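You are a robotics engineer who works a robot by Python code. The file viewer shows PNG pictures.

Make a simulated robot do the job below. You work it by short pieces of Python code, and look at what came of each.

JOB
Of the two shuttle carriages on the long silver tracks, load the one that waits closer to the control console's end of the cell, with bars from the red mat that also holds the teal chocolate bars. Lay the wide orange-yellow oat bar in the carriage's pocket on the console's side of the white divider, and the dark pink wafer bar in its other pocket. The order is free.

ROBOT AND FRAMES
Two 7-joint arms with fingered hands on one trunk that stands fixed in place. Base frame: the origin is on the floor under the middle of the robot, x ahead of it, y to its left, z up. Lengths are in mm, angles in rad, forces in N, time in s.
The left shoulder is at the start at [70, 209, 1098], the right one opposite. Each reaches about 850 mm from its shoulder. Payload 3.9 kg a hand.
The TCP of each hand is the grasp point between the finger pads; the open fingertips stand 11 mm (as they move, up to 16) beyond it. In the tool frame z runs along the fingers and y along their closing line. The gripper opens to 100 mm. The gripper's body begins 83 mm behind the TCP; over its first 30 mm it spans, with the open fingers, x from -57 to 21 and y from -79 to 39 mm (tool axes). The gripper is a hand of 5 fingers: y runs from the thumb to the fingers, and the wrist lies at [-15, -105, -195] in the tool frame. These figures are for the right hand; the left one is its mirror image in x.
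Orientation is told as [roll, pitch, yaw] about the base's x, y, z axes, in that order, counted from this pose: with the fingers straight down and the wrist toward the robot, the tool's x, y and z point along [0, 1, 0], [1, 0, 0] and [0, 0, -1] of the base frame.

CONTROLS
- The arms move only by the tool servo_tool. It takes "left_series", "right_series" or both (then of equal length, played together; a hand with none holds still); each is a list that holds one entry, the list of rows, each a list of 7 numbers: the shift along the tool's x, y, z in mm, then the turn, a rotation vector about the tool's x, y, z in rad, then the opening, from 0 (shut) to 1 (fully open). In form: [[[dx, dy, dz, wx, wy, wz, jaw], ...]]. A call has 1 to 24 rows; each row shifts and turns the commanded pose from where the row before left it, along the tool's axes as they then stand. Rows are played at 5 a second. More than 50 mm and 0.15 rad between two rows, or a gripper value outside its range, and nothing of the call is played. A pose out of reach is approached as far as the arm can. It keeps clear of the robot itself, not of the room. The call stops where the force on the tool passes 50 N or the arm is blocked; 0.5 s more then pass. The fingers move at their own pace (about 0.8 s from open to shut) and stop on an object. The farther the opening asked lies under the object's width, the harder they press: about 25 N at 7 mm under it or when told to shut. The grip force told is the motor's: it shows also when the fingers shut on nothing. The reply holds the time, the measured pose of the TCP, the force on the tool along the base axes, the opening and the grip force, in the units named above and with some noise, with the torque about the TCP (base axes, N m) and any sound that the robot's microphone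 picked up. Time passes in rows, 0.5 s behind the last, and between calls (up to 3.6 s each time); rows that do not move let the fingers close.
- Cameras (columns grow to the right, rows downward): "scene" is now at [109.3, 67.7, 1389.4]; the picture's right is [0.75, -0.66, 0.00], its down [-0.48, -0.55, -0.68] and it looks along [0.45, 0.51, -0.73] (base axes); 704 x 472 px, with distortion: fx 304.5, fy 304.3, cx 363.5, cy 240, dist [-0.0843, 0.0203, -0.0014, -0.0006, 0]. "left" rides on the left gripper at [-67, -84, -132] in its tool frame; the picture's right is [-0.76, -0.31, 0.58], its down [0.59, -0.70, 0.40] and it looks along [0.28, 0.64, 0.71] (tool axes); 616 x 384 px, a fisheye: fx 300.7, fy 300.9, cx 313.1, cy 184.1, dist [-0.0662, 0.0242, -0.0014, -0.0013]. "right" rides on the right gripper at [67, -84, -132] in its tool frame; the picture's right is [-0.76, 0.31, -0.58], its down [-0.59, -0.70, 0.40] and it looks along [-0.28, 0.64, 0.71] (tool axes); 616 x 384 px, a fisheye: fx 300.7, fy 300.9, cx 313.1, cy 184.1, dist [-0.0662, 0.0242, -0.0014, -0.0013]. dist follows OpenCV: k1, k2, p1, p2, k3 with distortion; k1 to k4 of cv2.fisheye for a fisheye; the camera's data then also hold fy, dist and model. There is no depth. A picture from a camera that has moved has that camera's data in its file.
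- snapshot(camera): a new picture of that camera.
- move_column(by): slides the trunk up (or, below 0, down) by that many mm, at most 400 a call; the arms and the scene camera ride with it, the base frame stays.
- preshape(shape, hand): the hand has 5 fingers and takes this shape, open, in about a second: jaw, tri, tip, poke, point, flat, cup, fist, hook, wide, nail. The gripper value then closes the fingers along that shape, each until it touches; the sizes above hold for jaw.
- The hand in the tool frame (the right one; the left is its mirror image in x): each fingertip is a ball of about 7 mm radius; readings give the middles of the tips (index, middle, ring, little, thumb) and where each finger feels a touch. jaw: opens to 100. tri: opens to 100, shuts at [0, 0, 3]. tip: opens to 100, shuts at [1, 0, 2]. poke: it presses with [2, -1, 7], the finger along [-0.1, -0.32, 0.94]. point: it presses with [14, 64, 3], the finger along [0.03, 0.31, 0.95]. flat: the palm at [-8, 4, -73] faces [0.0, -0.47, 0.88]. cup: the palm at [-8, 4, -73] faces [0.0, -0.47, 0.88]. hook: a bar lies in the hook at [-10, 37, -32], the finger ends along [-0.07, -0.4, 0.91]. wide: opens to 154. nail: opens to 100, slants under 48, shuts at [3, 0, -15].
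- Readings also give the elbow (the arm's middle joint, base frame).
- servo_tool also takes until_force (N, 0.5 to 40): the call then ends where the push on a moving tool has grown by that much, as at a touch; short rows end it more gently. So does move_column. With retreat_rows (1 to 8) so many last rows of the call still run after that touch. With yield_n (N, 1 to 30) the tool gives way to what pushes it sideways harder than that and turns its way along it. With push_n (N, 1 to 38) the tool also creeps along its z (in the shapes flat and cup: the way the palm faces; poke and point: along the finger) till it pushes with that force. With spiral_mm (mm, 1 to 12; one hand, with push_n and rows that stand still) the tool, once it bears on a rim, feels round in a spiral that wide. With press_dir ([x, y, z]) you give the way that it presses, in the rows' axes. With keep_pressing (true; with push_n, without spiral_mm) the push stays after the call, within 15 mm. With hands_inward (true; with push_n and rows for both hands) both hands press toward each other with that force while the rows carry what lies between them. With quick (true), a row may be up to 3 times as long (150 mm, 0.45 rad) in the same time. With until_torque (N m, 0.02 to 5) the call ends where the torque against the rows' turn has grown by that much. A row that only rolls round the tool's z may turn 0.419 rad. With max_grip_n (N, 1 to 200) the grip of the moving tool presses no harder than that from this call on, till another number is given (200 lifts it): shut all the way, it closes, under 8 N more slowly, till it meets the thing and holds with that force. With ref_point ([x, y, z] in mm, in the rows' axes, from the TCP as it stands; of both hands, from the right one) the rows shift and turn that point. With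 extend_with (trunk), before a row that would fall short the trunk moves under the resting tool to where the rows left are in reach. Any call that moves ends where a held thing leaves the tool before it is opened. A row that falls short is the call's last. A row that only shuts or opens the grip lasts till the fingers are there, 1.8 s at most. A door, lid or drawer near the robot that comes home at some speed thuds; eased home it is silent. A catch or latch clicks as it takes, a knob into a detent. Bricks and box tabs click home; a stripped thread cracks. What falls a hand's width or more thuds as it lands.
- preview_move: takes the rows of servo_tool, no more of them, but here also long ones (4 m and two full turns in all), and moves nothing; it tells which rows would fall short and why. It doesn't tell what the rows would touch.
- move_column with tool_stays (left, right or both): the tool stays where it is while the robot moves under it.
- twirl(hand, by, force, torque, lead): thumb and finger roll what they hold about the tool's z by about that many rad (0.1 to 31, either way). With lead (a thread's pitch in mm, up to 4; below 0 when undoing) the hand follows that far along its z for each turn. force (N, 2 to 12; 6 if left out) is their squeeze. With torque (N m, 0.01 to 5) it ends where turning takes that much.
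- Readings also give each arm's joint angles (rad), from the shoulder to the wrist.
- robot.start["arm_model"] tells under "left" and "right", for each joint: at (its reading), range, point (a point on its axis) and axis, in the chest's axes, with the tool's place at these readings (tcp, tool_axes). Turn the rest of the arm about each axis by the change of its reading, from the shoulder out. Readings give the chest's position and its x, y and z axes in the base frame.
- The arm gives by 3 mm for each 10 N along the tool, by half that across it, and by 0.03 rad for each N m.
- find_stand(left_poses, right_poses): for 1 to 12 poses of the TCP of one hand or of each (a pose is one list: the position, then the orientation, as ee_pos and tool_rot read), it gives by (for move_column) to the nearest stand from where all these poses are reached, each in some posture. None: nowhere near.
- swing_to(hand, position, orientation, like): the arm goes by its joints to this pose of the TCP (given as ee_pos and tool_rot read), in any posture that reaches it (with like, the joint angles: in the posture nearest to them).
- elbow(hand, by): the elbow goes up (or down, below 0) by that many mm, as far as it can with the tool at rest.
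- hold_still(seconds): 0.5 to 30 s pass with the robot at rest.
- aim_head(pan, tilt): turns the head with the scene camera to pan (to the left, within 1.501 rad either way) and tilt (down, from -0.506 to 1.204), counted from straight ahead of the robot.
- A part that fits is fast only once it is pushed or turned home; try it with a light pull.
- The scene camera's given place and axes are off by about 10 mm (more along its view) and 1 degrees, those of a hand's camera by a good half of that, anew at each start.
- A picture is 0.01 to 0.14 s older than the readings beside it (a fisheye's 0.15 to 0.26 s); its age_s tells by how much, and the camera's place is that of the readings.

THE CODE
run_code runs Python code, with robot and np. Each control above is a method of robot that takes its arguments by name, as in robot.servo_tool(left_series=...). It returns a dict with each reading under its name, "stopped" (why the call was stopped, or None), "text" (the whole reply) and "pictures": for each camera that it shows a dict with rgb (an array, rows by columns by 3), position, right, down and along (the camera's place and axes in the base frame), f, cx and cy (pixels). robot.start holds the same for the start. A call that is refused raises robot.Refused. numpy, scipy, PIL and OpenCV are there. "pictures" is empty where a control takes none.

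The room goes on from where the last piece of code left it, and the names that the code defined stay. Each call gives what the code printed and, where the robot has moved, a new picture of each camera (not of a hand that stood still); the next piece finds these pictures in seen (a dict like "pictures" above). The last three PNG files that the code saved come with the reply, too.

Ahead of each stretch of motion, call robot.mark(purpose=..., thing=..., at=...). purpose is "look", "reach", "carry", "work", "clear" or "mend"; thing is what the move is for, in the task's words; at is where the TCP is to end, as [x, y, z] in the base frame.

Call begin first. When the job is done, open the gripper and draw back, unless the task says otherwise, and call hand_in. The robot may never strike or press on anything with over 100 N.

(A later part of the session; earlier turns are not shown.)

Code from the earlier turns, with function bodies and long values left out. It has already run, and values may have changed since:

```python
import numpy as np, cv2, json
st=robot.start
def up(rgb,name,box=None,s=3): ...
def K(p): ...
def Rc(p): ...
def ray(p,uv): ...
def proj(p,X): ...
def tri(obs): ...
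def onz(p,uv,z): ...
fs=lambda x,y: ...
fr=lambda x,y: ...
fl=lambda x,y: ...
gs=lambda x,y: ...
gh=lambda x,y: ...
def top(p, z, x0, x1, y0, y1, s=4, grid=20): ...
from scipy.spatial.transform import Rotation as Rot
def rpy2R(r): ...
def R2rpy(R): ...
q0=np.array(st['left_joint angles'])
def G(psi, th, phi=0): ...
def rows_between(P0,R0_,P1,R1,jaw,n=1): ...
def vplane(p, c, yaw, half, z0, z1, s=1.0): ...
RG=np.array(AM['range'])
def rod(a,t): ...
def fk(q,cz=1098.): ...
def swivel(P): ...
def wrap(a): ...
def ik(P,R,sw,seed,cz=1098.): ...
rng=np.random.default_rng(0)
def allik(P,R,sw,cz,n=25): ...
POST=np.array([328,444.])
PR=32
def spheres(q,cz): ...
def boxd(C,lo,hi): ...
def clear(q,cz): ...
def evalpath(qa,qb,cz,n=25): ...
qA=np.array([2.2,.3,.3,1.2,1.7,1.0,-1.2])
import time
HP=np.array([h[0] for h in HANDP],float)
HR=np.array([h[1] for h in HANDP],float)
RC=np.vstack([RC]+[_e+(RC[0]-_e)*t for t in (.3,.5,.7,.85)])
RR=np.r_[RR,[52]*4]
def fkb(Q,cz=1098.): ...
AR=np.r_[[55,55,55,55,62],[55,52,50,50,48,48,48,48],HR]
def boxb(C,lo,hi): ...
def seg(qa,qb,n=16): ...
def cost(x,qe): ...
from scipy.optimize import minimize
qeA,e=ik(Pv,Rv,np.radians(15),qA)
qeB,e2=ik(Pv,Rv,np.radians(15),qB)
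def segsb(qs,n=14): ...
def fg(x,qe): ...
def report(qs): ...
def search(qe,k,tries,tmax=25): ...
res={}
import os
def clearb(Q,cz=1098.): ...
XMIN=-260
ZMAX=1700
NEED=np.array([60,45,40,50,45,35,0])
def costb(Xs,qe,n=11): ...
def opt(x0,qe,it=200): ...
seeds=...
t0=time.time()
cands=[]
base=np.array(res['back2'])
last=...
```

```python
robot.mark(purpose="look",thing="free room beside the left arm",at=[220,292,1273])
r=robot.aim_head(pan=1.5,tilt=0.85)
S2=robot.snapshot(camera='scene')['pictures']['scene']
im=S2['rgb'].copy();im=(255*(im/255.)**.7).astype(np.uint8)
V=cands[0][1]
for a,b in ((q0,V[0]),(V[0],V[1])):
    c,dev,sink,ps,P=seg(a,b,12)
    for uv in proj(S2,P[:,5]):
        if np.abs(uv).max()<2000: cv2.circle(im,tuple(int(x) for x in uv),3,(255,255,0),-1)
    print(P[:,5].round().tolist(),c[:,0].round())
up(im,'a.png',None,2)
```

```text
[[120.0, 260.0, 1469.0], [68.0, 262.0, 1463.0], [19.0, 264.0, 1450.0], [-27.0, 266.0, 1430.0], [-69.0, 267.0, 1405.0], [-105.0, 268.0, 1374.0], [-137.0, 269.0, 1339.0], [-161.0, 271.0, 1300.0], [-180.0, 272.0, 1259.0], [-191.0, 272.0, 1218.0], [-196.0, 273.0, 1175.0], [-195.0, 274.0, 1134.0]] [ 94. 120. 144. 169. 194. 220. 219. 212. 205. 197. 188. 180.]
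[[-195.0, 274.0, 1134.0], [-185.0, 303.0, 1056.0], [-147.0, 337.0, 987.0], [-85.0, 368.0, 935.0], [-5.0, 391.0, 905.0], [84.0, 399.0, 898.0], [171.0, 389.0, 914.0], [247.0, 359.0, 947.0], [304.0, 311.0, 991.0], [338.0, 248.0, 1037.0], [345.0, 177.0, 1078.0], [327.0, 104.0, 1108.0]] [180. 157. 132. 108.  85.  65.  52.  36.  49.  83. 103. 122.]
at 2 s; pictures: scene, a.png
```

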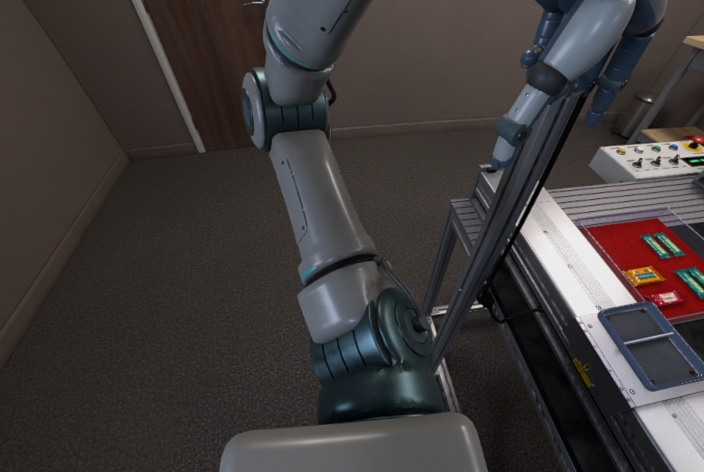

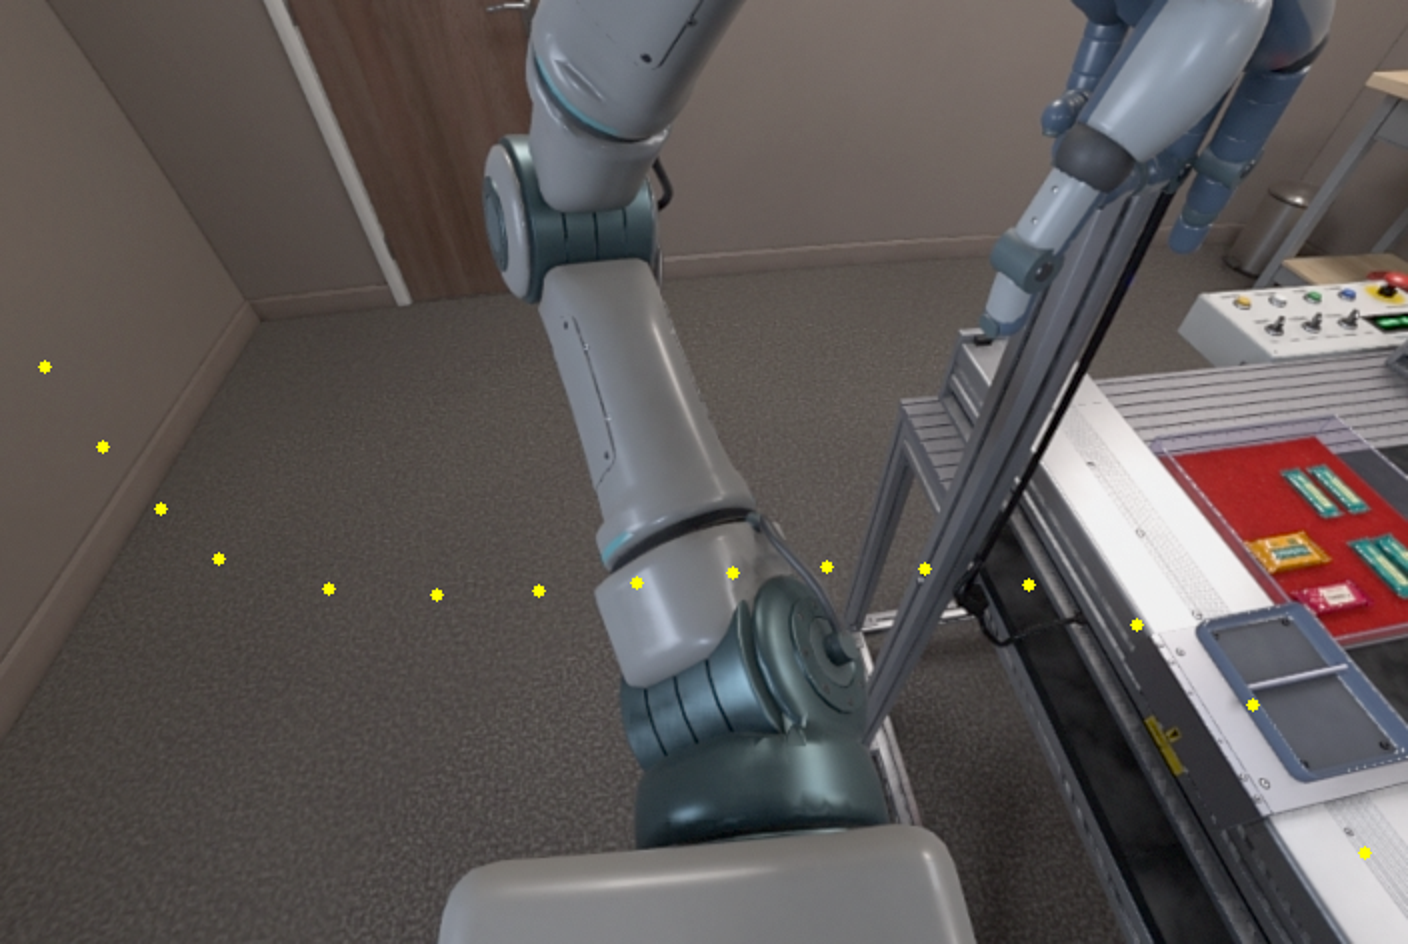

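```python
print('rear wall',onz(S2,(129,160),0),onz(S2,(1,368),0))
print('post',onz(S2,(436,368),0))
AR=np.r_[[55,52,52,55,72],[58,56,55,53,50,50,50,55],HR]
XMIN=-400
def costb(Xs,qe,n=15):
    m=len(Xs);V=Xs.reshape(m,-1,7);k=V.shape[1]
    qs=np.concatenate([np.tile(q0,(m,1,1)),V,np.tile(qe,(m,1,1))],1)
    Q=qs[:,:-1,None]+(qs[:,1:]-qs[:,:-1])[:,:,None]*np.linspace(0,1,n)[None,None,:,None]
    c,ps,P=clearb(Q.reshape(-1,7));c=c.reshape(m,k+1,n,-1);ps=ps.reshape(m,k+1,n,3);w=P[:,5].reshape(m,k+1,n,3)
    d=(ps[:,:,-1]-ps[:,:,0])[:,:,None];rel=ps-ps[:,:,:1]
    tt=np.clip((rel*d).sum(-1)/((d*d).sum(-1)+1e-9),0,1);dev=np.linalg.norm(rel-tt[...,None]*d,axis=-1)
    sink=np.minimum(ps[:,:,0,2],ps[:,:,-1,2])[...,None]-ps[...,2]
    J=.02*((WT*np.maximum(NEED-c,0)**2).sum((1,2,3))+(np.maximum(dev-160,0)**2).sum((1,2))+(np.maximum(sink-28,0)**2).sum((1,2)))
    J+=2*np.linalg.norm(np.diff(qs,axis=1),axis=-1).sum(1)+np.linalg.norm(np.diff(ps,axis=2),axis=-1).sum((1,2))/100+np.linalg.norm(np.diff(w,axis=2),axis=-1).sum((1,2))/200
    return J
NEED=np.array([65,40,40,45,45,40,0]);WT=np.array([3,1,1,1,1,1,1])
for i in (0,8,9):
    J,V=opt(cands[i][1],qeA,300);print(round(J,1));report([q0]+list(V)+[qeA]);res['two',i]=V
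V=cands[0][1]
for t in (.35,.5,.65):
    J,V3=opt([V[0],V[0]+(V[1]-V[0])*t,V[1]],qeA,300);print(round(J,1));report([q0]+list(V3)+[qeA]);res['three',t]=V3
```

```text
rear wall [-1755.59294277  2336.23488968     0.        ] [-1617.49842569   619.91594342     0.        ]
post [414.51236514 514.43184853   0.        ]
133.3
   [ 2.27  1.62 -2.49  2.43  1.17  2.78  1.75] clr [ 94.  45.  33. 274. 237.  43. 149.] dev 30.0 sink 0.0 tcp [  13.  272. 1227.] el [  31.  495. 1095.] wr [-196.  251. 1155.]
   [2.89 0.42 0.36 2.43 1.58 2.47 1.03] clr [ 38. 140.  36.  20.  71.  41. 145.] dev 162.0 sink 36.0 tcp [ 199.  303. 1055.] el [ 165.  317. 1349.] wr [ 339.  143. 1117.]
   [ 2.73  0.2   0.19  1.77  1.62  1.18 -1.01] clr [ 63. 122.  68.  46.  68.  41. 277.] dev 52.0 sink 32.0 tcp [ 600.  290. 1020.] el [ 211.  259. 1347.] wr [ 503.  188. 1192.]
150.7
   [ 2.37  1.47 -2.06  2.43  1.28  2.78  1.57] clr [ 94.  42.  34. 264. 237.  42. 127.] dev 59.0 sink 0.0 tcp [ -29.  267. 1179.] el [  63.  497. 1110.] wr [-183.  284. 1020.]
   [2.89 0.38 0.41 2.43 1.6  2.28 1.46] clr [ 38. 143.  36.  19.  58.  45. 162.] dev 133.0 sink 36.0 tcp [ 219.  301. 1045.] el [ 166.  305. 1354.] wr [ 334.  127. 1121.]
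   [ 2.73  0.2   0.19  1.77  1.62  1.18 -1.01] clr [ 78. 122.  78.  43.  54.  61. 274.] dev 41.0 sink 28.0 tcp [ 600.  290. 1020.] el [ 211.  259. 1347.] wr [ 503.  188. 1192.]
146.7
   [ 2.4   1.48 -2.2   2.43  1.22  2.78  1.71] clr [ 94.  43.  33. 268. 237.  40. 131.] dev 52.0 sink 0.0 tcp [ -24.  266. 1193.] el [  59.  497. 1111.] wr [-191.  279. 1046.]
   [2.87 0.39 0.48 2.43 1.61 2.43 1.1 ] clr [ 38. 144.  37.  19.  46.  41. 154.] dev 136.0 sink 36.0 tcp [ 210.  285. 1055.] el [ 170.  305. 1352.] wr [ 328.  111. 1125.]
   [ 2.73  0.2   0.19  1.77  1.62  1.18 -1.01] clr [ 86. 122.  58.  40.  42.  43. 276.] dev 47.0 sink 31.0 tcp [ 600.  290. 1020.] el [ 211.  259. 1347.] wr [ 503.  188. 1192.]
150.5
   [ 2.21  1.45 -2.37  2.38  1.14  2.72  1.83] clr [ 94.  50.  52. 268. 237.  56. 143.] dev 30.0 sink 0.0 tcp [  -3.  272. 1245.] el [  69.  497. 1123.] wr [-202.  295. 1148.]
   [ 2.43  1.58 -1.64  2.43  1.17  2.78  1.67] clr [160. 136.  36. 257. 306.  49. 140.] dev 16.0 sink 0.0 tcp [ -71.  271. 1121.] el [  49.  496. 1076.] wr [-120.  258.  905.]
   [2.89 0.13 0.42 2.43 1.76 2.22 0.95] clr [ 38.  77.  36.  20.  59.  49. 225.] dev 106.0 sink 36.0 tcp [ 221.  293. 1046.] el [ 170.  234. 1369.] wr [ 328.  106. 1099.]
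   [ 2.73  0.2   0.19  1.77  1.62  1.18 -1.01] clr [ 85.  77.  58.  40.  43.  51. 259.] dev 44.0 sink 33.0 tcp [ 600.  290. 1020.] el [ 211.  259. 1347.] wr [ 503.  188. 1192.]
154.2
   [ 2.21  1.39 -2.32  2.43  1.02  2.78  1.8 ] clr [ 94.  50.  50. 263. 237.  54. 153.] dev 27.0 sink 0.0 tcp [   0.  275. 1249.] el [  83.  495. 1132.] wr [-189.  295. 1133.]
   [ 2.56  1.63 -1.28  2.43  0.96  2.78  1.5 ] clr [146. 136.  38. 243. 303.  56. 153.] dev 43.0 sink 0.0 tcp [-103.  284. 1034.] el [  52.  494. 1055.] wr [-10. 243. 836.]
   [ 2.84 -0.07  0.33  2.43  1.67  2.39  1.1 ] clr [ 38.  38.  38.  20.  65.  39. 254.] dev 92.0 sink 32.0 tcp [ 204.  298. 1084.] el [ 183.  178. 1363.] wr [ 330.  116. 1065.]
   [ 2.73  0.2   0.19  1.77  1.62  1.18 -1.01] clr [ 64.  38.  52.  46.  44.  39. 265.] dev 53.0 sink 26.0 tcp [ 600.  290. 1020.] el [ 211.  259. 1347.] wr [ 503.  188. 1192.]
132.1
   [ 2.1   1.73 -2.49  2.43  1.04  2.78  1.51] clr [ 94.  44.  35. 277. 237.  61. 159.] dev 19.0 sink 0.0 tcp [  19.  292. 1256.] el [   4.  490. 1086.] wr [-186.  232. 1196.]
   [2.89 0.53 0.1  2.43 1.55 2.52 1.44] clr [ 38. 127.  35.  19. 140.  41. 143.] dev 162.0 sink 30.0 tcp [ 156.  317. 1053.] el [ 163.  352. 1332.] wr [ 347.  210. 1087.]
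   [2.88 0.19 0.34 2.28 1.73 2.31 1.04] clr [ 85.  95.  85. 118.  47.  41. 262.] dev 6.0 sink 0.0 tcp [ 245.  288. 1059.] el [ 171.  253. 1366.] wr [ 378.  126. 1131.]
   [ 2.73  0.2   0.19  1.77  1.62  1.18 -1.01] clr [ 78.  95.  85.  56.  47.  76. 262.] dev 39.0 sink 17.0 tcp [ 600.  290. 1020.] el [ 211.  259. 1347.] wr [ 503.  188. 1192.]
at 2 s; pictures: none, as the robot has not moved
```

```python
def clearb(Q,cz=1098.):
    p,R,P=fkb(Q,cz);s,e,w=P[:,1],P[:,3],P[:,5]
    C=np.concatenate([np.stack([s+(e-s)*t for t in np.linspace(.2,1,5)]+[e+(w-e)*t for t in np.linspace(.125,1,8)],1),p[:,None]+(R@HP.T).transpose(0,2,1)],1)
    post=(np.hypot(C[...,0]-POST[0],C[...,1]-POST[1])-PR-AR).min(1)
    head=(np.linalg.norm(C[:,4:]-[50,0,cz+300],axis=-1)-115-AR[4:]).min(1)
    torso=(boxb(C[:,5:],[-120,-150,0],[140,150,cz+110])-AR[5:]).min(1)
    track=np.minimum.reduce([(boxb(C,[330,-900,0],[590,900,810])-AR).min(1),(boxb(C,[410,-900,700],[590,900,905])-AR).min(1),(boxb(C,[425,140,700],[605,305,938])-AR).min(1)])
    RCs=RC[[0,1,3,5,7,10,14,18]]+[0,0,cz-1098];RRs=RR[[0,1,3,5,7,10,14,18]]+8
    rh=(np.sqrt(np.maximum((C**2).sum(-1)[...,None]-2*C@RCs.T+(RCs**2).sum(-1),1e-9))-AR[:,None]-RRs).min((1,2))
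    H=C[:,14:];u=(e-s)[:,None];tt=np.clip(((H-s[:,None])*u).sum(-1)/(u*u).sum(-1),-.1,1)
    own=(np.linalg.norm(H-s[:,None]-tt[...,None]*u,axis=-1)-68-AR[14:]).min(1)
    box=np.minimum((C[...,0]-AR).min(1)-XMIN,ZMAX-(C[...,2]+AR).max(1))
    return np.c_[post,head,torso,track,rh,own,box],p,P
NEED=np.array([60,40,40,45,45,40,0]);WT=np.array([2,1,1,1,1,1,1])
for i in (0,8,9):
    J,V=opt(res['two',i],qeA,300);print(round(J,1));report([q0]+list(V)+[qeA]);res['two2',i]=V
for t in (.35,.5,.65):
    J,V3=opt(res['three',t],qeA,300);print(round(J,1));report([q0]+list(V3)+[qeA]);res['three2',t]=V3
```

```text
70.6
   [ 2.27  1.62 -2.49  2.43  1.17  2.78  1.75] clr [ 94.  45.  33. 337. 237.  43. 149.] dev 30.0 sink 0.0 tcp [  13.  272. 1227.] el [  31.  495. 1095.] wr [-196.  251. 1155.]
   [2.89 0.42 0.36 2.43 1.58 2.47 1.03] clr [ 38. 140.  36.  70.  71.  41. 145.] dev 162.0 sink 36.0 tcp [ 199.  303. 1055.] el [ 165.  317. 1349.] wr [ 339.  143. 1117.]
   [ 2.73  0.2   0.19  1.77  1.62  1.18 -1.01] clr [ 63. 122.  68.  46.  68.  41. 277.] dev 52.0 sink 32.0 tcp [ 600.  290. 1020.] el [ 211.  259. 1347.] wr [ 503.  188. 1192.]
73.8
   [ 2.37  1.44 -2.05  2.43  1.28  2.78  1.58] clr [ 94.  42.  36. 329. 237.  41. 128.] dev 59.0 sink 0.0 tcp [ -28.  267. 1179.] el [  69.  497. 1115.] wr [-181.  290. 1019.]
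   [2.89 0.4  0.41 2.43 1.65 2.36 1.47] clr [ 38. 147.  38.  70.  59.  44. 164.] dev 119.0 sink 33.0 tcp [ 197.  289. 1053.] el [ 165.  310. 1352.] wr [ 335.  129. 1122.]
   [ 2.73  0.2   0.19  1.77  1.62  1.18 -1.01] clr [ 79. 122.  69.  41.  55.  52. 276.] dev 48.0 sink 30.0 tcp [ 600.  290. 1020.] el [ 211.  259. 1347.] wr [ 503.  188. 1192.]
73.9
   [ 2.39  1.45 -2.15  2.43  1.21  2.78  1.7 ] clr [ 94.  43.  35. 332. 237.  42. 131.] dev 53.0 sink 0.0 tcp [ -27.  268. 1192.] el [  66.  497. 1117.] wr [-187.  287. 1039.]
   [2.87 0.4  0.47 2.43 1.62 2.44 1.09] clr [ 38. 145.  40.  69.  49.  39. 158.] dev 133.0 sink 35.0 tcp [ 206.  287. 1057.] el [ 169.  307. 1352.] wr [ 330.  115. 1125.]
   [ 2.73  0.2   0.19  1.77  1.62  1.18 -1.01] clr [ 83. 122.  57.  40.  45.  39. 276.] dev 48.0 sink 31.0 tcp [ 600.  290. 1020.] el [ 211.  259. 1347.] wr [ 503.  188. 1192.]
75.6
   [ 2.2   1.46 -2.36  2.4   1.15  2.73  1.84] clr [ 94.  49.  49. 333. 237.  52. 146.] dev 30.0 sink 0.0 tcp [   2.  270. 1241.] el [  69.  497. 1122.] wr [-198.  291. 1148.]
   [ 2.43  1.53 -1.61  2.43  1.22  2.78  1.72] clr [161. 135.  38. 315. 306.  39. 143.] dev 17.0 sink 0.0 tcp [ -60.  269. 1117.] el [  59.  497. 1085.] wr [-112.  271.  901.]
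   [2.89 0.15 0.4  2.43 1.75 2.27 0.94] clr [ 38.  84.  38.  70.  63.  39. 233.] dev 97.0 sink 33.0 tcp [ 212.  294. 1050.] el [ 170.  241. 1368.] wr [ 330.  113. 1100.]
   [ 2.73  0.2   0.19  1.77  1.62  1.18 -1.01] clr [ 81.  84.  61.  41.  48.  44. 260.] dev 46.0 sink 33.0 tcp [ 600.  290. 1020.] el [ 211.  259. 1347.] wr [ 503.  188. 1192.]
76.2
   [ 2.21  1.39 -2.32  2.43  1.02  2.78  1.8 ] clr [ 94.  50.  49. 326. 237.  54. 153.] dev 27.0 sink 0.0 tcp [   0.  275. 1248.] el [  83.  496. 1132.] wr [-189.  294. 1133.]
   [ 2.56  1.63 -1.28  2.43  0.95  2.78  1.5 ] clr [146. 136.  40. 283. 303.  56. 153.] dev 43.0 sink 0.0 tcp [-103.  285. 1033.] el [  53.  494. 1056.] wr [ -8. 245. 836.]
   [ 2.83 -0.07  0.33  2.43  1.66  2.39  1.1 ] clr [ 38.  39.  40.  71.  66.  40. 254.] dev 91.0 sink 31.0 tcp [ 203.  299. 1084.] el [ 185.  179. 1363.] wr [ 330.  118. 1064.]
   [ 2.73  0.2   0.19  1.77  1.62  1.18 -1.01] clr [ 62.  39.  53.  46.  46.  40. 265.] dev 54.0 sink 26.0 tcp [ 600.  290. 1020.] el [ 211.  259. 1347.] wr [ 503.  188. 1192.]
67.5
   [ 2.11  1.7  -2.49  2.43  1.05  2.78  1.52] clr [ 94.  45.  39. 339. 237.  60. 159.] dev 18.0 sink 0.0 tcp [  22.  290. 1255.] el [  12.  492. 1090.] wr [-186.  238. 1196.]
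   [2.89 0.56 0.1  2.43 1.56 2.53 1.45] clr [ 38. 127.  39.  71. 143.  40. 144.] dev 160.0 sink 28.0 tcp [ 154.  316. 1051.] el [ 161.  359. 1328.] wr [ 347.  213. 1086.]
   [2.88 0.2  0.32 2.27 1.73 2.3  1.03] clr [ 83.  99.  84. 112.  52.  40. 263.] dev 7.0 sink 0.0 tcp [ 246.  293. 1058.] el [ 171.  257. 1365.] wr [ 380.  131. 1131.]
   [ 2.73  0.2   0.19  1.77  1.62  1.18 -1.01] clr [ 75.  99.  88.  56.  52.  79. 263.] dev 40.0 sink 18.0 tcp [ 600.  290. 1020.] el [ 211.  259. 1347.] wr [ 503.  188. 1192.]
at 2 s; pictures: none, as the robot has not moved
```

```python
def brief(r):
    for k in ('stopped','time','left_ee_pos','left_tool_rot','left_wrist_force','left_moment','left_finger_gap','left_grasp_force','left_fingertips','left_joint angles','left_elbow','chest position'):
        print(k,r.get(k))
    ex=[l for l in r['text'].split('\n') if not any(l.startswith(k) for k in ('time','left_ee','left_tool','left_wrist_force:','left_moment','left_finger_gap','left_grasp','left_shape','left_fingertips','left_joint','left_elbow','right_','trunk','chest','head'))]
    print(ex)
def swing(q,cz=1098.):
    p,R,P,_=fk(np.array(q),cz)
    return robot.swing_to(hand='left',position=p.tolist(),orientation=R2rpy(R).tolist(),like=[float(x) for x in q])
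V=res['two2',8]
robot.mark(purpose="reach",thing="oat bar",at=fk(V[0])[0].round().tolist())
try:
    r=swing(V[0]);brief(r);print(V[0].round(3))
except robot.Refused as e: print('refused',e)
```

```text
refused it found no way there; nothing moved
at 2 s; pictures: scene
```

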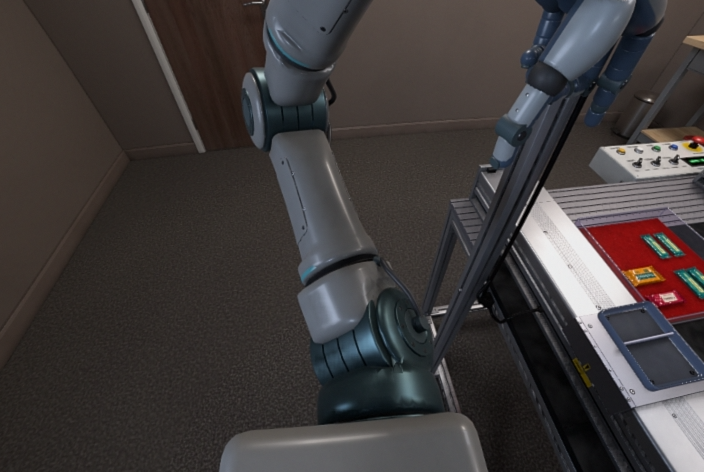

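```python
def handfore(Q):
    p,R,P=fkb(Q);e,w=P[:,3],P[:,5];H=p[:,None]+(R@HP[1:].T).transpose(0,2,1)
    u=(e-w)[:,None];tt=np.clip(((H-w[:,None])*u).sum(-1)/(u*u).sum(-1),.0,1)
    return np.linalg.norm(H-w[:,None]-tt[...,None]*u,axis=-1)
for a,b in ((q0,V[0]),(V[0],V[1]),(V[1],qeA)):
    Q=a+(b-a)*np.linspace(0,1,6)[:,None];print(handfore(Q)[:,[2,3,4,5,6,8,9]].round())
for q6 in (1.0,1.5,2,2.4,2.8):
    Q=np.tile(q0,(13,1));Q[:,5]=q6;Q[:,6]=np.linspace(-3,3,13);print(q6,handfore(Q)[:,4].round())
print('right start cam-forearm')
```

```text
[[123. 159. 106.  74. 160. 110. 227.]
 [125. 161. 106.  74. 146. 105. 227.]
 [125. 162. 103.  73. 132.  99. 226.]
 [126. 163.  97.  69. 122.  94. 224.]
 [126. 163.  87.  62. 118.  90. 222.]
 [125. 162.  73.  54. 120.  87. 220.]]
[[125. 162.  73.  54. 120.  87. 220.]
 [127. 164.  68.  50. 127.  89. 222.]
 [128. 166.  63.  47. 135.  92. 225.]
 [130. 167.  58.  45. 143.  95. 229.]
 [131. 169.  54.  43. 152.  99. 232.]
 [133. 171.  51.  41. 160. 103. 236.]]
[[133. 171.  51.  41. 160. 103. 236.]
 [135. 174.  47.  37. 196. 118. 245.]
 [137. 176.  86.  60. 204. 127. 252.]
 [138. 177. 106.  74. 204. 127. 254.]
 [138. 177. 106.  74. 204. 127. 254.]
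 [138. 177. 106.  74. 204. 127. 254.]]
1.0 [106. 106. 106. 106. 106. 106. 106. 106. 105. 104. 104. 106. 106.]
1.5 [106. 106. 106. 106. 106. 106. 106. 103.  93.  87.  94. 103. 106.]
2 [106. 106. 106. 106. 106. 106. 101.  83.  62.  62.  83. 101. 106.]
2.4 [106. 106. 106. 106. 106. 102.  84.  54.  33.  54.  84. 102. 106.]
2.8 [106. 106. 106. 106. 103.  87.  57.  20.  31.  68.  94. 105. 106.]
right start cam-forearm
at 2 s; pictures: none, as the robot has not moved
```

```python
_clearb0=clearb
def clearb(Q,cz=1098.):
    c,p,P=_clearb0(Q,cz)
    _,R,_=fkb(Q,cz);e,w=P[:,3],P[:,5];H=p+R@np.array([-67,-84,-132.]);u=e-w
    tt=np.clip(((H-w)*u).sum(-1)/(u*u).sum(-1),0,1)
    return np.c_[c,np.linalg.norm(H-w-tt[:,None]*u,axis=-1)],p,P
NEED=np.array([55,45,45,45,45,55,0,100]);WT=np.array([2,1,1,1,1,1,1,3])
t0=time.time();c2=[]
sd=[([[2.3,1.45,-2.2,2.4,1.2,2.7,2.7],[2.89,.4,.4,2.4,1.6,2.3,2.6]],qeA),
([[2.3,1.45,-2.2,2.4,1.2,2.7,2.7],[2.89,.4,.4,2.4,1.6,1.4,2.0]],qeA),
([[2.3,1.45,-2.2,2.4,1.2,2.7,2.7],[2.89,.4,.4,2.4,1.,2.,2.8]],qeB),
([[2.3,1.45,-2.2,2.4,1.2,2.7,2.7],[2.89,.4,.4,2.4,1.6,2.3,2.6],[2.85,.3,.3,2.1,1.6,1.4,1.8]],qeA),
([[2.3,1.45,-2.2,2.4,1.2,2.7,2.7],[2.89,.4,.4,2.4,1.6,2.3,2.6],[2.85,.3,.3,2.1,1.,1.0,2.8]],qeB)]
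for x0,qe in sd:
    J,Vv=opt(x0,qe,300);c2.append((J,Vv,qe));print(round(J,1),round(time.time()-t0));report([q0]+list(Vv)+[qe])
```

```text
158.1 3
   [ 2.53  1.24 -1.05  2.43  1.25  2.52  2.29] clr [ 94.  36.  30. 215. 237.  52. 101.  98.] dev 166.0 sink 0.0 tcp [ -62.  301. 1032.] el [ 124.  489. 1147.] wr [ 64. 334. 852.]
   [ 2.89 -0.01  0.35  2.43  1.59  1.7   2.92] clr [ 38.  44.  52.  71.  63.  52. 258.  98.] dev 87.0 sink 32.0 tcp [ 277.  315. 1004.] el [ 171.  195. 1370.] wr [ 331.  115. 1083.]
   [ 2.73  0.2   0.19  1.77  1.62  1.18 -1.01] clr [ 71.  44.  52.  25.  43. 100. 258.  82.] dev 13.0 sink 0.0 tcp [ 600.  290. 1020.] el [ 211.  259. 1347.] wr [ 503.  188. 1192.]
204.3 4
   [ 2.34  1.4  -1.56  2.43  0.84  2.19  2.41] clr [ 94.  41.  33. 312. 237.  93. 113.  99.] dev 151.0 sink 0.0 tcp [-208.  333. 1113.] el [  86.  497. 1112.] wr [-112.  306.  915.]
   [2.89 0.34 0.17 2.43 2.13 1.64 2.8 ] clr [ 38. 137.  77.  71. 116.  55. 133.  99.] dev 119.0 sink 30.0 tcp [181. 245. 958.] el [ 168.  299. 1355.] wr [ 346.  182. 1092.]
   [ 2.73  0.2   0.19  1.77  1.62  1.18 -1.01] clr [ 64. 122.  86.   7.  99.  55. 273.  83.] dev 63.0 sink 7.0 tcp [ 600.  290. 1020.] el [ 211.  259. 1347.] wr [ 503.  188. 1192.]
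120.3 8
   [ 2.56  0.94 -2.21  2.43  0.79  2.78  2.2 ] clr [ 83.  60.  73. 304. 237.  62. 162. 100.] dev 47.0 sink 0.0 tcp [ -63.  273. 1244.] el [ 139.  456. 1232.] wr [-145.  378. 1065.]
   [2.89 0.98 0.38 2.43 1.04 2.6  2.92] clr [ 38. 183.  84.  68.  98.  52. 200. 100.] dev 163.0 sink 33.0 tcp [209. 297. 998.] el [ 140.  441. 1255.] wr [ 343.  195. 1143.]
   [ 2.73  0.2   0.19  1.77 -0.88 -1.18  2.77] clr [ 38. 122. 104.  13.  78.  52. 281. 106.] dev 175.0 sink 15.0 tcp [ 600.  290. 1020.] el [ 211.  259. 1347.] wr [ 503.  188. 1192.]
65.2 12
   [ 2.38  1.25 -2.    2.43  1.05  2.61  2.47] clr [ 94.  48.  40. 316. 237.  54. 137. 103.] dev 63.0 sink 0.0 tcp [ -71.  272. 1211.] el [ 107.  490. 1154.] wr [-161.  335. 1018.]
   [2.87 0.51 0.38 2.43 1.47 2.24 2.71] clr [ 38. 177.  72.  69.  71.  54. 184. 103.] dev 148.0 sink 33.0 tcp [ 207.  292. 1019.] el [ 166.  339. 1338.] wr [ 339.  146. 1121.]
   [2.88 0.12 0.23 1.79 1.31 1.16 2.17] clr [ 71.  80.  73.  44.  59.  55. 260. 100.] dev 60.0 sink 4.0 tcp [ 597.  328. 1177.] el [ 173.  236. 1368.] wr [ 480.  155. 1251.]
   [ 2.73  0.2   0.19  1.77  1.62  1.18 -1.01] clr [115.  80. 120.  69.  73. 216. 260.  99.] dev 29.0 sink 0.0 tcp [ 600.  290. 1020.] el [ 211.  259. 1347.] wr [ 503.  188. 1192.]
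67.4 14
   [ 2.26  1.3  -2.21  2.43  1.07  2.59  2.46] clr [ 94.  50.  41. 318. 237.  55. 151. 103.] dev 39.0 sink 0.0 tcp [ -32.  259. 1252.] el [ 103.  492. 1147.] wr [-183.  317. 1100.]
   [2.89 0.59 0.23 2.43 1.48 2.29 2.49] clr [ 38. 143.  60.  70. 109.  54. 162. 101.] dev 163.0 sink 27.0 tcp [ 184.  308. 1017.] el [ 160.  363. 1326.] wr [ 346.  185. 1107.]
   [2.88 0.19 0.42 1.77 0.77 0.86 2.83] clr [ 53.  94.  74.  41.  45.  54. 261. 101.] dev 126.0 sink 11.0 tcp [ 668.  198. 1264.] el [ 170.  252. 1367.] wr [ 464.  111. 1278.]
   [ 2.73  0.2   0.19  1.77 -0.88 -1.18  2.77] clr [115.  94. 125.  48.  45. 248. 261. 106.] dev 159.0 sink 6.0 tcp [ 600.  290. 1020.] el [ 211.  259. 1347.] wr [ 503.  188. 1192.]
at 2 s; pictures: none, as the robot has not moved
```

```python
Pv=np.array([735,410,945.]);Rv=G(86,24)
qeA,e=ik(Pv,Rv,np.radians(15),qA);print(qeA.round(2),e,clearb(qeA[None])[0].round())
t0=time.time();c3=[]
J,V4=opt(c2[3][1],qeA,400);print(round(J,1));report([q0]+list(V4)+[qeA])
for i in range(14):
    if time.time()-t0>55: break
    x0=np.array([[2.3,1.45,-2.2,2.4,1.2,2.7,2.7],[2.89,.4,.4,2.4,1.6,2.,2.6]]);x0[:,4:]+=rng.normal(0,1.,(2,3));x0[:,:4]+=rng.normal(0,.25,(2,4))
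    J,Vv=opt(np.clip(x0,RG[:,0]+.1,RG[:,1]-.1),qeA,200);c3.append((J,Vv))
c3.sort(key=lambda a:a[0]);print([round(float(c[0])) for c in c3])
for c in c3[:2]: report([q0]+list(c[1])+[qeA])
```

```text
[ 2.17  0.29  0.12  1.03  1.75  0.99 -1.34] 1.487886987923358e-12 [[ 54. 239. 200.  98. 154. 257. 398. 106.]]
68.5
   [ 2.38  1.25 -2.    2.43  1.05  2.61  2.47] clr [ 94.  48.  40. 316. 237.  54. 137. 103.] dev 63.0 sink 0.0 tcp [ -71.  272. 1211.] el [ 107.  490. 1154.] wr [-161.  335. 1018.]
   [2.87 0.51 0.38 2.43 1.47 2.24 2.71] clr [ 38. 177.  72.  69.  71.  54. 184. 103.] dev 148.0 sink 33.0 tcp [ 207.  292. 1019.] el [ 166.  339. 1338.] wr [ 339.  146. 1121.]
   [2.88 0.12 0.23 1.79 1.31 1.16 2.17] clr [ 71.  80.  73.  44.  59.  55. 260. 100.] dev 60.0 sink 4.0 tcp [ 597.  328. 1177.] el [ 173.  236. 1368.] wr [ 480.  155. 1251.]
   [ 2.17  0.29  0.12  1.03  1.75  0.99 -1.34] clr [ 54.  80. 120.  98.  73. 219. 260. 100.] dev 53.0 sink 0.0 tcp [735. 410. 945.] el [ 317.  287. 1230.] wr [ 635.  312. 1117.]
[408, 412, 414, 415, 415, 416, 416, 417, 527, 634, 641, 699, 1177, 1627]
   [ 2.5   1.17 -1.52  2.43  0.93  2.78  2.09] clr [ 94.  44.  42. 305. 237.  50. 119.  96.] dev 111.0 sink 0.0 tcp [ -79.  316. 1122.] el [ 124.  485. 1166.] wr [-55. 362. 906.]
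   [2.89 0.27 0.47 2.43 1.22 2.19 2.92] clr [ 33. 112.  65.  70.  49.  50. 243.  96.] dev 120.0 sink 41.0 tcp [ 276.  307. 1042.] el [ 168.  273. 1363.] wr [ 326.  104. 1117.]
   [ 2.17  0.29  0.12  1.03  1.75  0.99 -1.34] clr [ 54. 112.  65.   3.  43.  98. 265.  69.] dev 24.0 sink 1.0 tcp [735. 410. 945.] el [ 317.  287. 1230.] wr [ 635.  312. 1117.]
   [ 2.44  1.25 -1.93  2.43  0.93  2.77  2.1 ] clr [ 94.  47.  42. 317. 237.  51. 131.  97.] dev 70.0 sink 0.0 tcp [ -71.  290. 1190.] el [ 105.  490. 1154.] wr [-146.  338.  986.]
   [2.89 0.29 0.47 2.43 1.2  2.2  2.92] clr [ 30. 117.  66.  71.  48.  51. 199.  97.] dev 161.0 sink 42.0 tcp [ 276.  307. 1042.] el [ 167.  278. 1362.] wr [ 327.  105. 1119.]
   [ 2.17  0.29  0.12  1.03  1.75  0.99 -1.34] clr [ 54. 117.  66.   3.  42.  98. 266.  68.] dev 22.0 sink 1.0 tcp [735. 410. 945.] el [ 317.  287. 1230.] wr [ 635.  312. 1117.]
at 2 s; pictures: none, as the robot has not moved
```

```python
robot.mark(purpose="reach",thing="oat bar",at=fk(V4[0])[0].round().tolist())
try:
    r=swing(V4[0]);brief(r);print(V4[0].round(3))
except robot.Refused as e: print('refused',e)
```

```text
refused it found no way there; nothing moved
at 2 s; pictures: scene
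```

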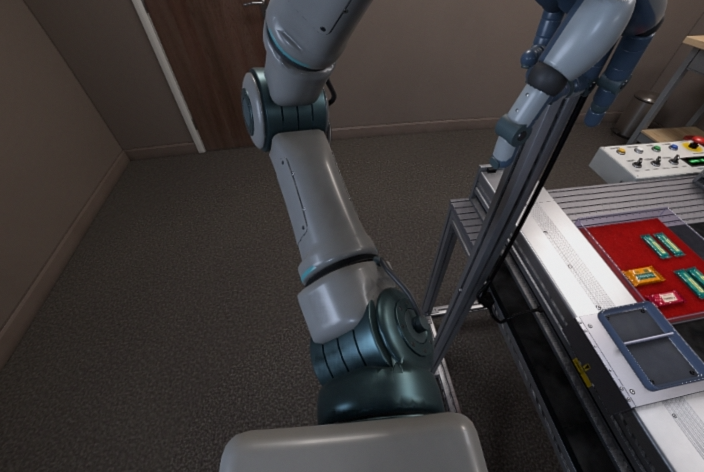

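```python
def rows_of(poses,jaw):
    rows=[]
    for i,((Pa,Ra),(Pb,Rb)) in enumerate(zip(poses[:-1],poses[1:])):
        j=jaw[i] if np.ndim(jaw) else jaw
        rows.append((Ra.T@(Pb-Pa)).tolist()+Rot.from_matrix(Ra.T@Rb).as_rotvec().tolist()+[float(j)])
    return rows
def jposes(a,b,n): return [fk(a+(b-a)*t)[:2] for t in np.linspace(0,1,n+1)]
for n in (3,6,9,12):
    ps=jposes(q0,V4[0],12)[:n+1]
    print(n,ps[-1][0].round(),robot.preview_move(left_series=[rows_of(ps,1)])['text'].split('\n')[0])
for q in V4:
    p,R=fk(q)[:2];print(robot.find_stand(left_poses=[p.tolist()+R2rpy(R).tolist()])['text'])
```

```text
3 [ 136.  281. 1306.] every row is in reach
6 [  50.  275. 1301.] every row is in reach
9 [ -22.  273. 1266.] every row is in reach
12 [ -71.  272. 1211.] every row is in reach
by: 0.0
by: 0.0
by: 0.0
at 2 s; pictures: scene
```

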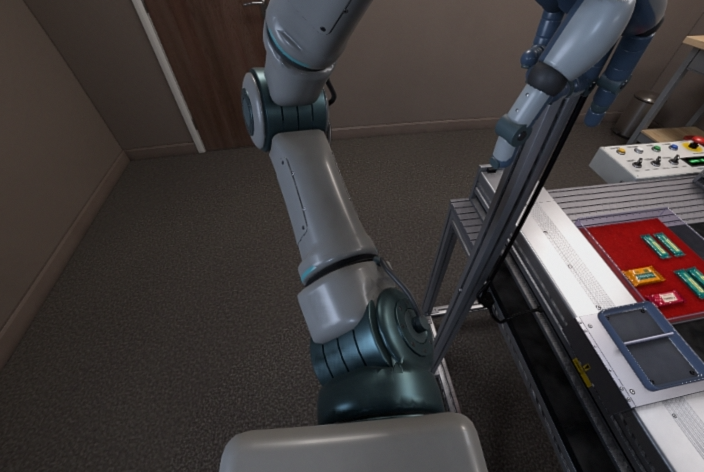

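```python
def cost1(x):
    c,dev,sink,ps,P=seg(q0,x,15)
    need=np.array([60,80,80,45,45,95,0,103])
    return .02*((np.maximum(need-c,0)**2).sum()+(np.maximum(dev-120,0)**2).sum()+(np.maximum(sink-15,0)**2).sum())+3*np.linalg.norm(x-V4[0])**2+20*(x[0]+x[2]-(V4[0][0]+V4[0][2]))**2
lo=RG[:,0]+.2;hi=RG[:,1]-.2
s=minimize(cost1,np.clip(V4[0],lo,hi),method='L-BFGS-B',bounds=list(zip(lo,hi)));v1=s.x
report([q0,v1,V4[1]]);print(R2rpy(fk(v1)[1]))
robot.mark(purpose="reach",thing="oat bar",at=fk(v1)[0].round().tolist())
try:
    r=swing(v1);brief(r);print(v1.round(3))
except robot.Refused as e: print('refused',e)
```

```text
[ 2.47  0.86 -2.14  1.9   0.85  2.51  2.53] clr [ 60.  76. 126. 292. 237. 105. 155. 104.] dev 75.0 sink 0.0 tcp [-130.  400. 1296.] el [ 163.  443. 1240.] wr [-139.  562. 1143.]
   [2.87 0.51 0.38 2.43 1.47 2.24 2.71] clr [-45. 177.  73.  55.  71.  55. 189. 104.] dev 175.0 sink 30.0 tcp [ 207.  292. 1019.] el [ 166.  339. 1338.] wr [ 339.  146. 1121.]
[ 2.25266558 -0.65831394 -2.9915976 ]
refused it found no way there; nothing moved
at 2 s; pictures: scene
```

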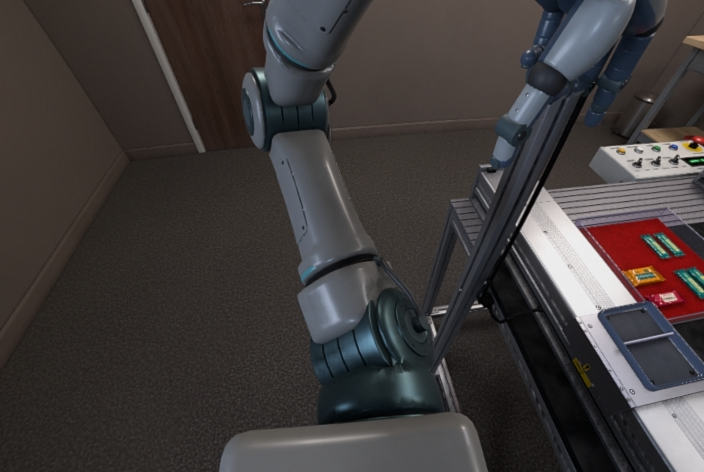

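```python
qs=[q0]+list(V4)+[qeA]
ps=jposes(qs[0],qs[1],6)+jposes(qs[1],qs[2],8)[1:]+jposes(qs[2],qs[3],4)[1:]+jposes(qs[3],qs[4],6)[1:]
print(len(ps))
for n in (8,10,12,14,16,18,21,24):
    print(n,ps[n][0].round(),robot.preview_move(left_series=[rows_of(ps[:n+1],1)])['text'].split('\n')[0])
```

```text
25
8 [ -88.  311. 1101.] every row is in reach
10 [ -16.  348. 1013.] every row is in reach
12 [104. 348. 987.] every row is in reach
14 [ 207.  292. 1019.] every row is in reach
16 [ 408.  336. 1042.] every row is in reach
18 [ 597.  328. 1177.] every row is in reach
21 [ 708.  363. 1092.] every row is in reach
24 [735. 410. 945.] every row is in reach
at 2 s; pictures: scene
```

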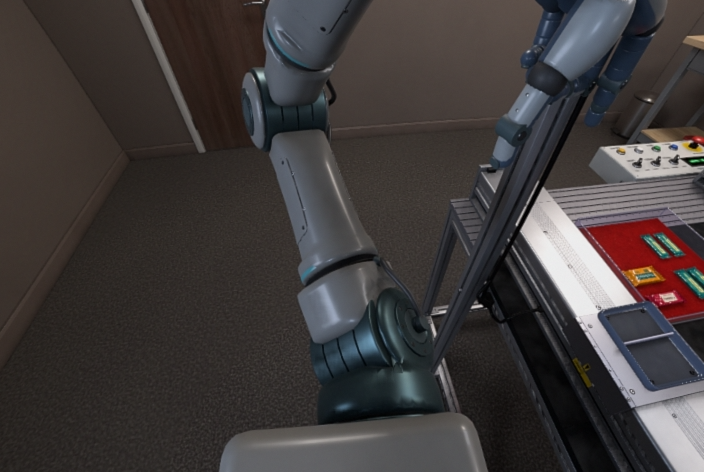

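```python
from scipy.optimize import lsq_linear
def jac(q,cz=1098.):
    p,R,P,A=fk(q,cz);return p,R,np.vstack([np.cross(A,p-P).T/1000,A.T])
def simservo(q,poses,sub=4,cz=1098.,wq=np.ones(7)):
    q=np.array(q,float);out=[q.copy()];errs=[0]
    for (Pa,Ra),(Pb,Rb) in zip(poses[:-1],poses[1:]):
        rv=Rot.from_matrix(Ra.T@Rb).as_rotvec()
        for k in range(1,sub+1):
            Pt=Pa+(Pb-Pa)*k/sub;Rt=Ra@Rot.from_rotvec(rv*k/sub).as_matrix()
            for it in range(2):
                p,R,J=jac(q,cz);e=np.r_[(Pt-p)/1000,Rot.from_matrix(Rt@R.T).as_rotvec()]
                Wt=np.r_[1,1,1,.3,.3,.3][:,None]
                dq=lsq_linear(np.vstack([J*Wt,.003*np.diag(wq)]),np.r_[e*Wt[:,0],np.zeros(7)],bounds=(np.minimum(RG[:,0]+.004-q,0)-1e-9,np.maximum(RG[:,1]-.004-q,0)+1e-9)).x
                q=q+dq
        out.append(q.copy());errs.append(np.linalg.norm(fk(q,cz)[0]-Pb))
    return np.array(out),np.array(errs)
ps=jposes(qs[0],qs[1],12)+jposes(qs[1],qs[2],16)[1:]+jposes(qs[2],qs[3],8)[1:]+jposes(qs[3],qs[4],12)[1:]
Qs,er=simservo(q0,ps);c,p,P=clearb(Qs)
for i in range(0,len(ps),2): print(i,Qs[i].round(2),er[i].round(1),c[i].round(),'el',P[i,3].round(),'wr',P[i,5].round())
```

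```text
0 [ 0.74  2.06 -2.56  2.05  0.87  2.86  2.86] 0.0 [ 94.  85. 126. 359. 237. 105. 176. 106.] el [ -12.  455. 1225.] wr [ 120.  260. 1469.]
2 [ 1.    1.92 -2.45  2.11  0.88  2.83  2.78] 0.0 [143.  48. 129. 356. 270.  92. 197. 106.] el [ -15.  472. 1180.] wr [   2.  267. 1448.]
4 [ 1.24  1.78 -2.32  2.18  0.89  2.81  2.7 ] 0.0 [200.  76. 122. 348. 302.  80. 245. 106.] el [1.000e+00 4.850e+02 1.144e+03] wr [-100.  277. 1390.]
6 [ 1.43  1.65 -2.14  2.24  0.93  2.76  2.64] 0.0 [201. 139.  62. 342. 312.  70. 174. 106.] el [  27.  493. 1121.] wr [-171.  290. 1304.]
8 [ 1.61  1.53 -1.96  2.31  1.01  2.66  2.61] 0.0 [173. 143.  45. 333. 309.  64. 139. 105.] el [  56.  497. 1109.] wr [-206.  305. 1203.]
10 [ 1.8   1.41 -1.8   2.37  1.12  2.55  2.59] 0.0 [142. 163.  58. 310. 304.  61. 144. 104.] el [  87.  497. 1109.] wr [-201.  320. 1102.]
12 [ 2.    1.28 -1.66  2.43  1.23  2.42  2.55] 0.0 [111. 199.  72. 292. 298.  62. 184. 103.] el [ 119.  493. 1123.] wr [-161.  335. 1018.]
14 [ 2.18  1.16 -1.48  2.43  1.26  2.4   2.56] 0.0 [ 84. 266.  93. 286. 292.  61. 220. 103.] el [ 145.  484. 1146.] wr [-102.  363.  948.]
16 [ 2.35  1.05 -1.29  2.43  1.26  2.4   2.57] 0.0 [ 65. 326. 108. 292. 286.  60. 245. 103.] el [ 162.  472. 1176.] wr [-18. 383. 903.]
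18 [ 2.51  0.96 -1.07  2.43  1.26  2.42  2.58] 0.0 [ 57. 324. 114. 208. 282.  58. 275. 104.] el [ 168.  459. 1206.] wr [ 79. 388. 888.]
20 [ 2.65  0.89 -0.82  2.43  1.23  2.45  2.58] 0.0 [ 57. 303. 106. 125. 279.  55. 326. 104.] el [ 167.  446. 1233.] wr [175. 373. 902.]
22 [ 2.75  0.85 -0.54  2.43  1.21  2.49  2.58] 0.0 [ 39. 286.  92.  95. 277.  52. 376. 104.] el [ 163.  435. 1252.] wr [258. 339. 942.]
24 [ 2.79  0.83 -0.22  2.43  1.19  2.52  2.59] 0.0 [ 40. 272.  87.  69. 258.  49. 361. 104.] el [ 164.  424. 1267.] wr [317. 286. 999.]
26 [2.79 0.78 0.13 2.43 1.18 2.53 2.61] 0.0 [ 53. 254.  82.  93. 164.  47. 346. 105.] el [ 171.  408. 1282.] wr [ 345.  220. 1062.]
28 [2.77 0.7  0.48 2.43 1.21 2.51 2.64] 0.0 [ 57. 217.  73. 127.  71.  45. 326. 105.] el [ 179.  383. 1302.] wr [ 339.  146. 1121.]
30 [2.75 0.67 0.49 2.27 1.08 2.32 2.47] 0.0 [ 54. 221. 123.  63.  61. 122. 323. 101.] el [ 186.  375. 1305.] wr [ 383.  152. 1144.]
32 [2.73 0.63 0.52 2.11 0.96 2.11 2.3 ] 0.0 [ 53. 215. 146.  52.  60. 152. 319.  95.] el [ 192.  366. 1309.] wr [ 422.  157. 1174.]
34 [2.71 0.59 0.56 1.95 0.85 1.89 2.12] 0.0 [ 53. 207. 157. 105.  68. 176. 315.  89.] el [ 199.  355. 1313.] wr [ 455.  159. 1210.]
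36 [2.69 0.54 0.61 1.79 0.76 1.65 1.93] 0.0 [ 56. 197. 162. 181.  77. 193. 311.  88.] el [ 206.  342. 1317.] wr [ 480.  155. 1251.]
38 [2.62 0.5  0.56 1.66 0.89 1.53 1.43] 0.0 [ 49. 197. 165. 157.  98. 189. 317.  85.] el [ 224.  332. 1311.] wr [ 515.  174. 1240.]
40 [2.53 0.47 0.51 1.54 1.02 1.43 0.9 ] 0.0 [ 42. 203. 170. 134. 126. 212. 328.  97.] el [ 243.  324. 1300.] wr [ 547.  197. 1223.]
42 [2.44 0.45 0.47 1.41 1.13 1.34 0.35] 0.0 [ 36. 214. 178. 116. 156. 238. 344. 106.] el [ 263.  320. 1284.] wr [ 576.  223. 1202.]
44 [ 2.34  0.44  0.44  1.28  1.23  1.27 -0.2 ] 0.0 [ 29. 230. 188. 105. 176. 242. 365. 106.] el [ 281.  319. 1263.] wr [ 601.  251. 1176.]
46 [ 2.23  0.44  0.42  1.16  1.31  1.21 -0.77] 0.0 [ 23. 248. 201. 107. 190. 247. 389. 106.] el [ 297.  321. 1239.] wr [ 620.  281. 1148.]
48 [ 2.12  0.45  0.41  1.03  1.38  1.16 -1.34] 0.0 [ 18. 268. 214.  98. 192. 252. 415. 106.] el [ 311.  324. 1213.] wr [ 635.  312. 1117.]
at 2 s; pictures: none, as the robot has not moved
```

```python
from scipy.ndimage import gaussian_filter1d
def dense(qs,per=40):
    out=[]
    for a,b in zip(qs[:-1],qs[1:]):
        n=max(2,int(np.linalg.norm(b-a)*per));out+=[a+(b-a)*t for t in np.linspace(0,1,n,endpoint=False)]
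    return np.array(out+[qs[-1]])
def smooth(Q,sig):
    n=int(4*sig);E=np.vstack([2*Q[0]-Q[n:0:-1],Q,2*Q[-1]-Q[-2:-n-2:-1]]);return gaussian_filter1d(E,sig,axis=0)[n:-n]
def resample(Ps,Rs,dl=45,da=.14,n=None):
    Ps=np.array(Ps);Rr=Rot.from_matrix(np.array(Rs))
    s=np.r_[0,np.cumsum(np.maximum(np.linalg.norm(np.diff(Ps,axis=0),axis=1)/dl,(Rr[:-1].inv()*Rr[1:]).magnitude()/da)+1e-9)]
    n=n or int(np.ceil(s[-1]));u=np.linspace(0,s[-1],n+1)
    from scipy.spatial.transform import Slerp
    RR_=Slerp(s,Rr)(np.clip(u,0,s[-1])).as_matrix()
    return [(np.array([np.interp(x,s,Ps[:,k]) for k in range(3)]),RR_[i]) for i,x in enumerate(u)]
Qd=smooth(dense(qs),8);p,R,P=fkb(Qd);print(clearb(Qd)[0].min(0).round())
path=resample(p,R);print(len(path))
Qs,er=simservo(q0,path[:25]);c,_,P=clearb(Qs);print(c.min(0).round(),Qs[-1].round(2),P[-1,3].round(),P[-1,5].round())
N1=22
CMD=(np.array(st['left_ee_pos']),rpy2R(st['left_tool_rot']))
rows=rows_of([CMD]+path[1:N1+1],np.linspace(1,.66,N1))
pv=robot.preview_move(left_series=[rows])['text'].split('\n')[0];print(pv)
if pv.startswith('every'):
    robot.mark(purpose="reach",thing="oat bar",at=path[N1][0].round().tolist())
    r=robot.servo_tool(left_series=[rows]);brief(r);CMD=path[N1]
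    print('sim',Qs[N1].round(2),P[N1,3].round(),path[N1][0].round(1),R2rpy(path[N1][1]).round(3))
```

```text
[ 38.  48.  40.  44.  59.  55. 137. 100.]
71
[ 61.  48.  40. 270. 237.  59. 137. 103.] [ 2.4   1.02 -1.22  2.43  1.26  2.41  2.57] [ 165.  468. 1186.] [ 13. 386. 895.]
every row is in reach
stopped None
time 7.2
left_ee_pos [-93.4, 301.2, 1124.4]
left_tool_rot [2.925, -0.22, -2.775]
left_wrist_force [0.5, -0.7, -0.3]
left_moment [0.04, 0.01, -0.02]
left_finger_gap 66.1
left_grasp_force 0.1
left_fingertips [[-0.7, 40.5, 3.0], [9.0, -10.5, -32.5], [23.4, -16.7, -41.0], [33.4, -16.0, -49.4], [0.3, -41.1, 3.5]]
left_joint angles [2.269, 1.093, -1.358, 2.433, 1.269, 2.396, 2.567]
left_elbow [157.9, 476.7, 1161.2]
chest position [0.1, -0.5, 1098.7]
["left joints allow a turn about the tool's z of: [1.745, -0.349]"]
sim [ 2.28  1.09 -1.37  2.43  1.26  2.4   2.57] [ 156.  477. 1163.] [ -92.2  301.2 1124.7] [ 2.924 -0.224 -2.775]
at 7 s; pictures: scene, left
```

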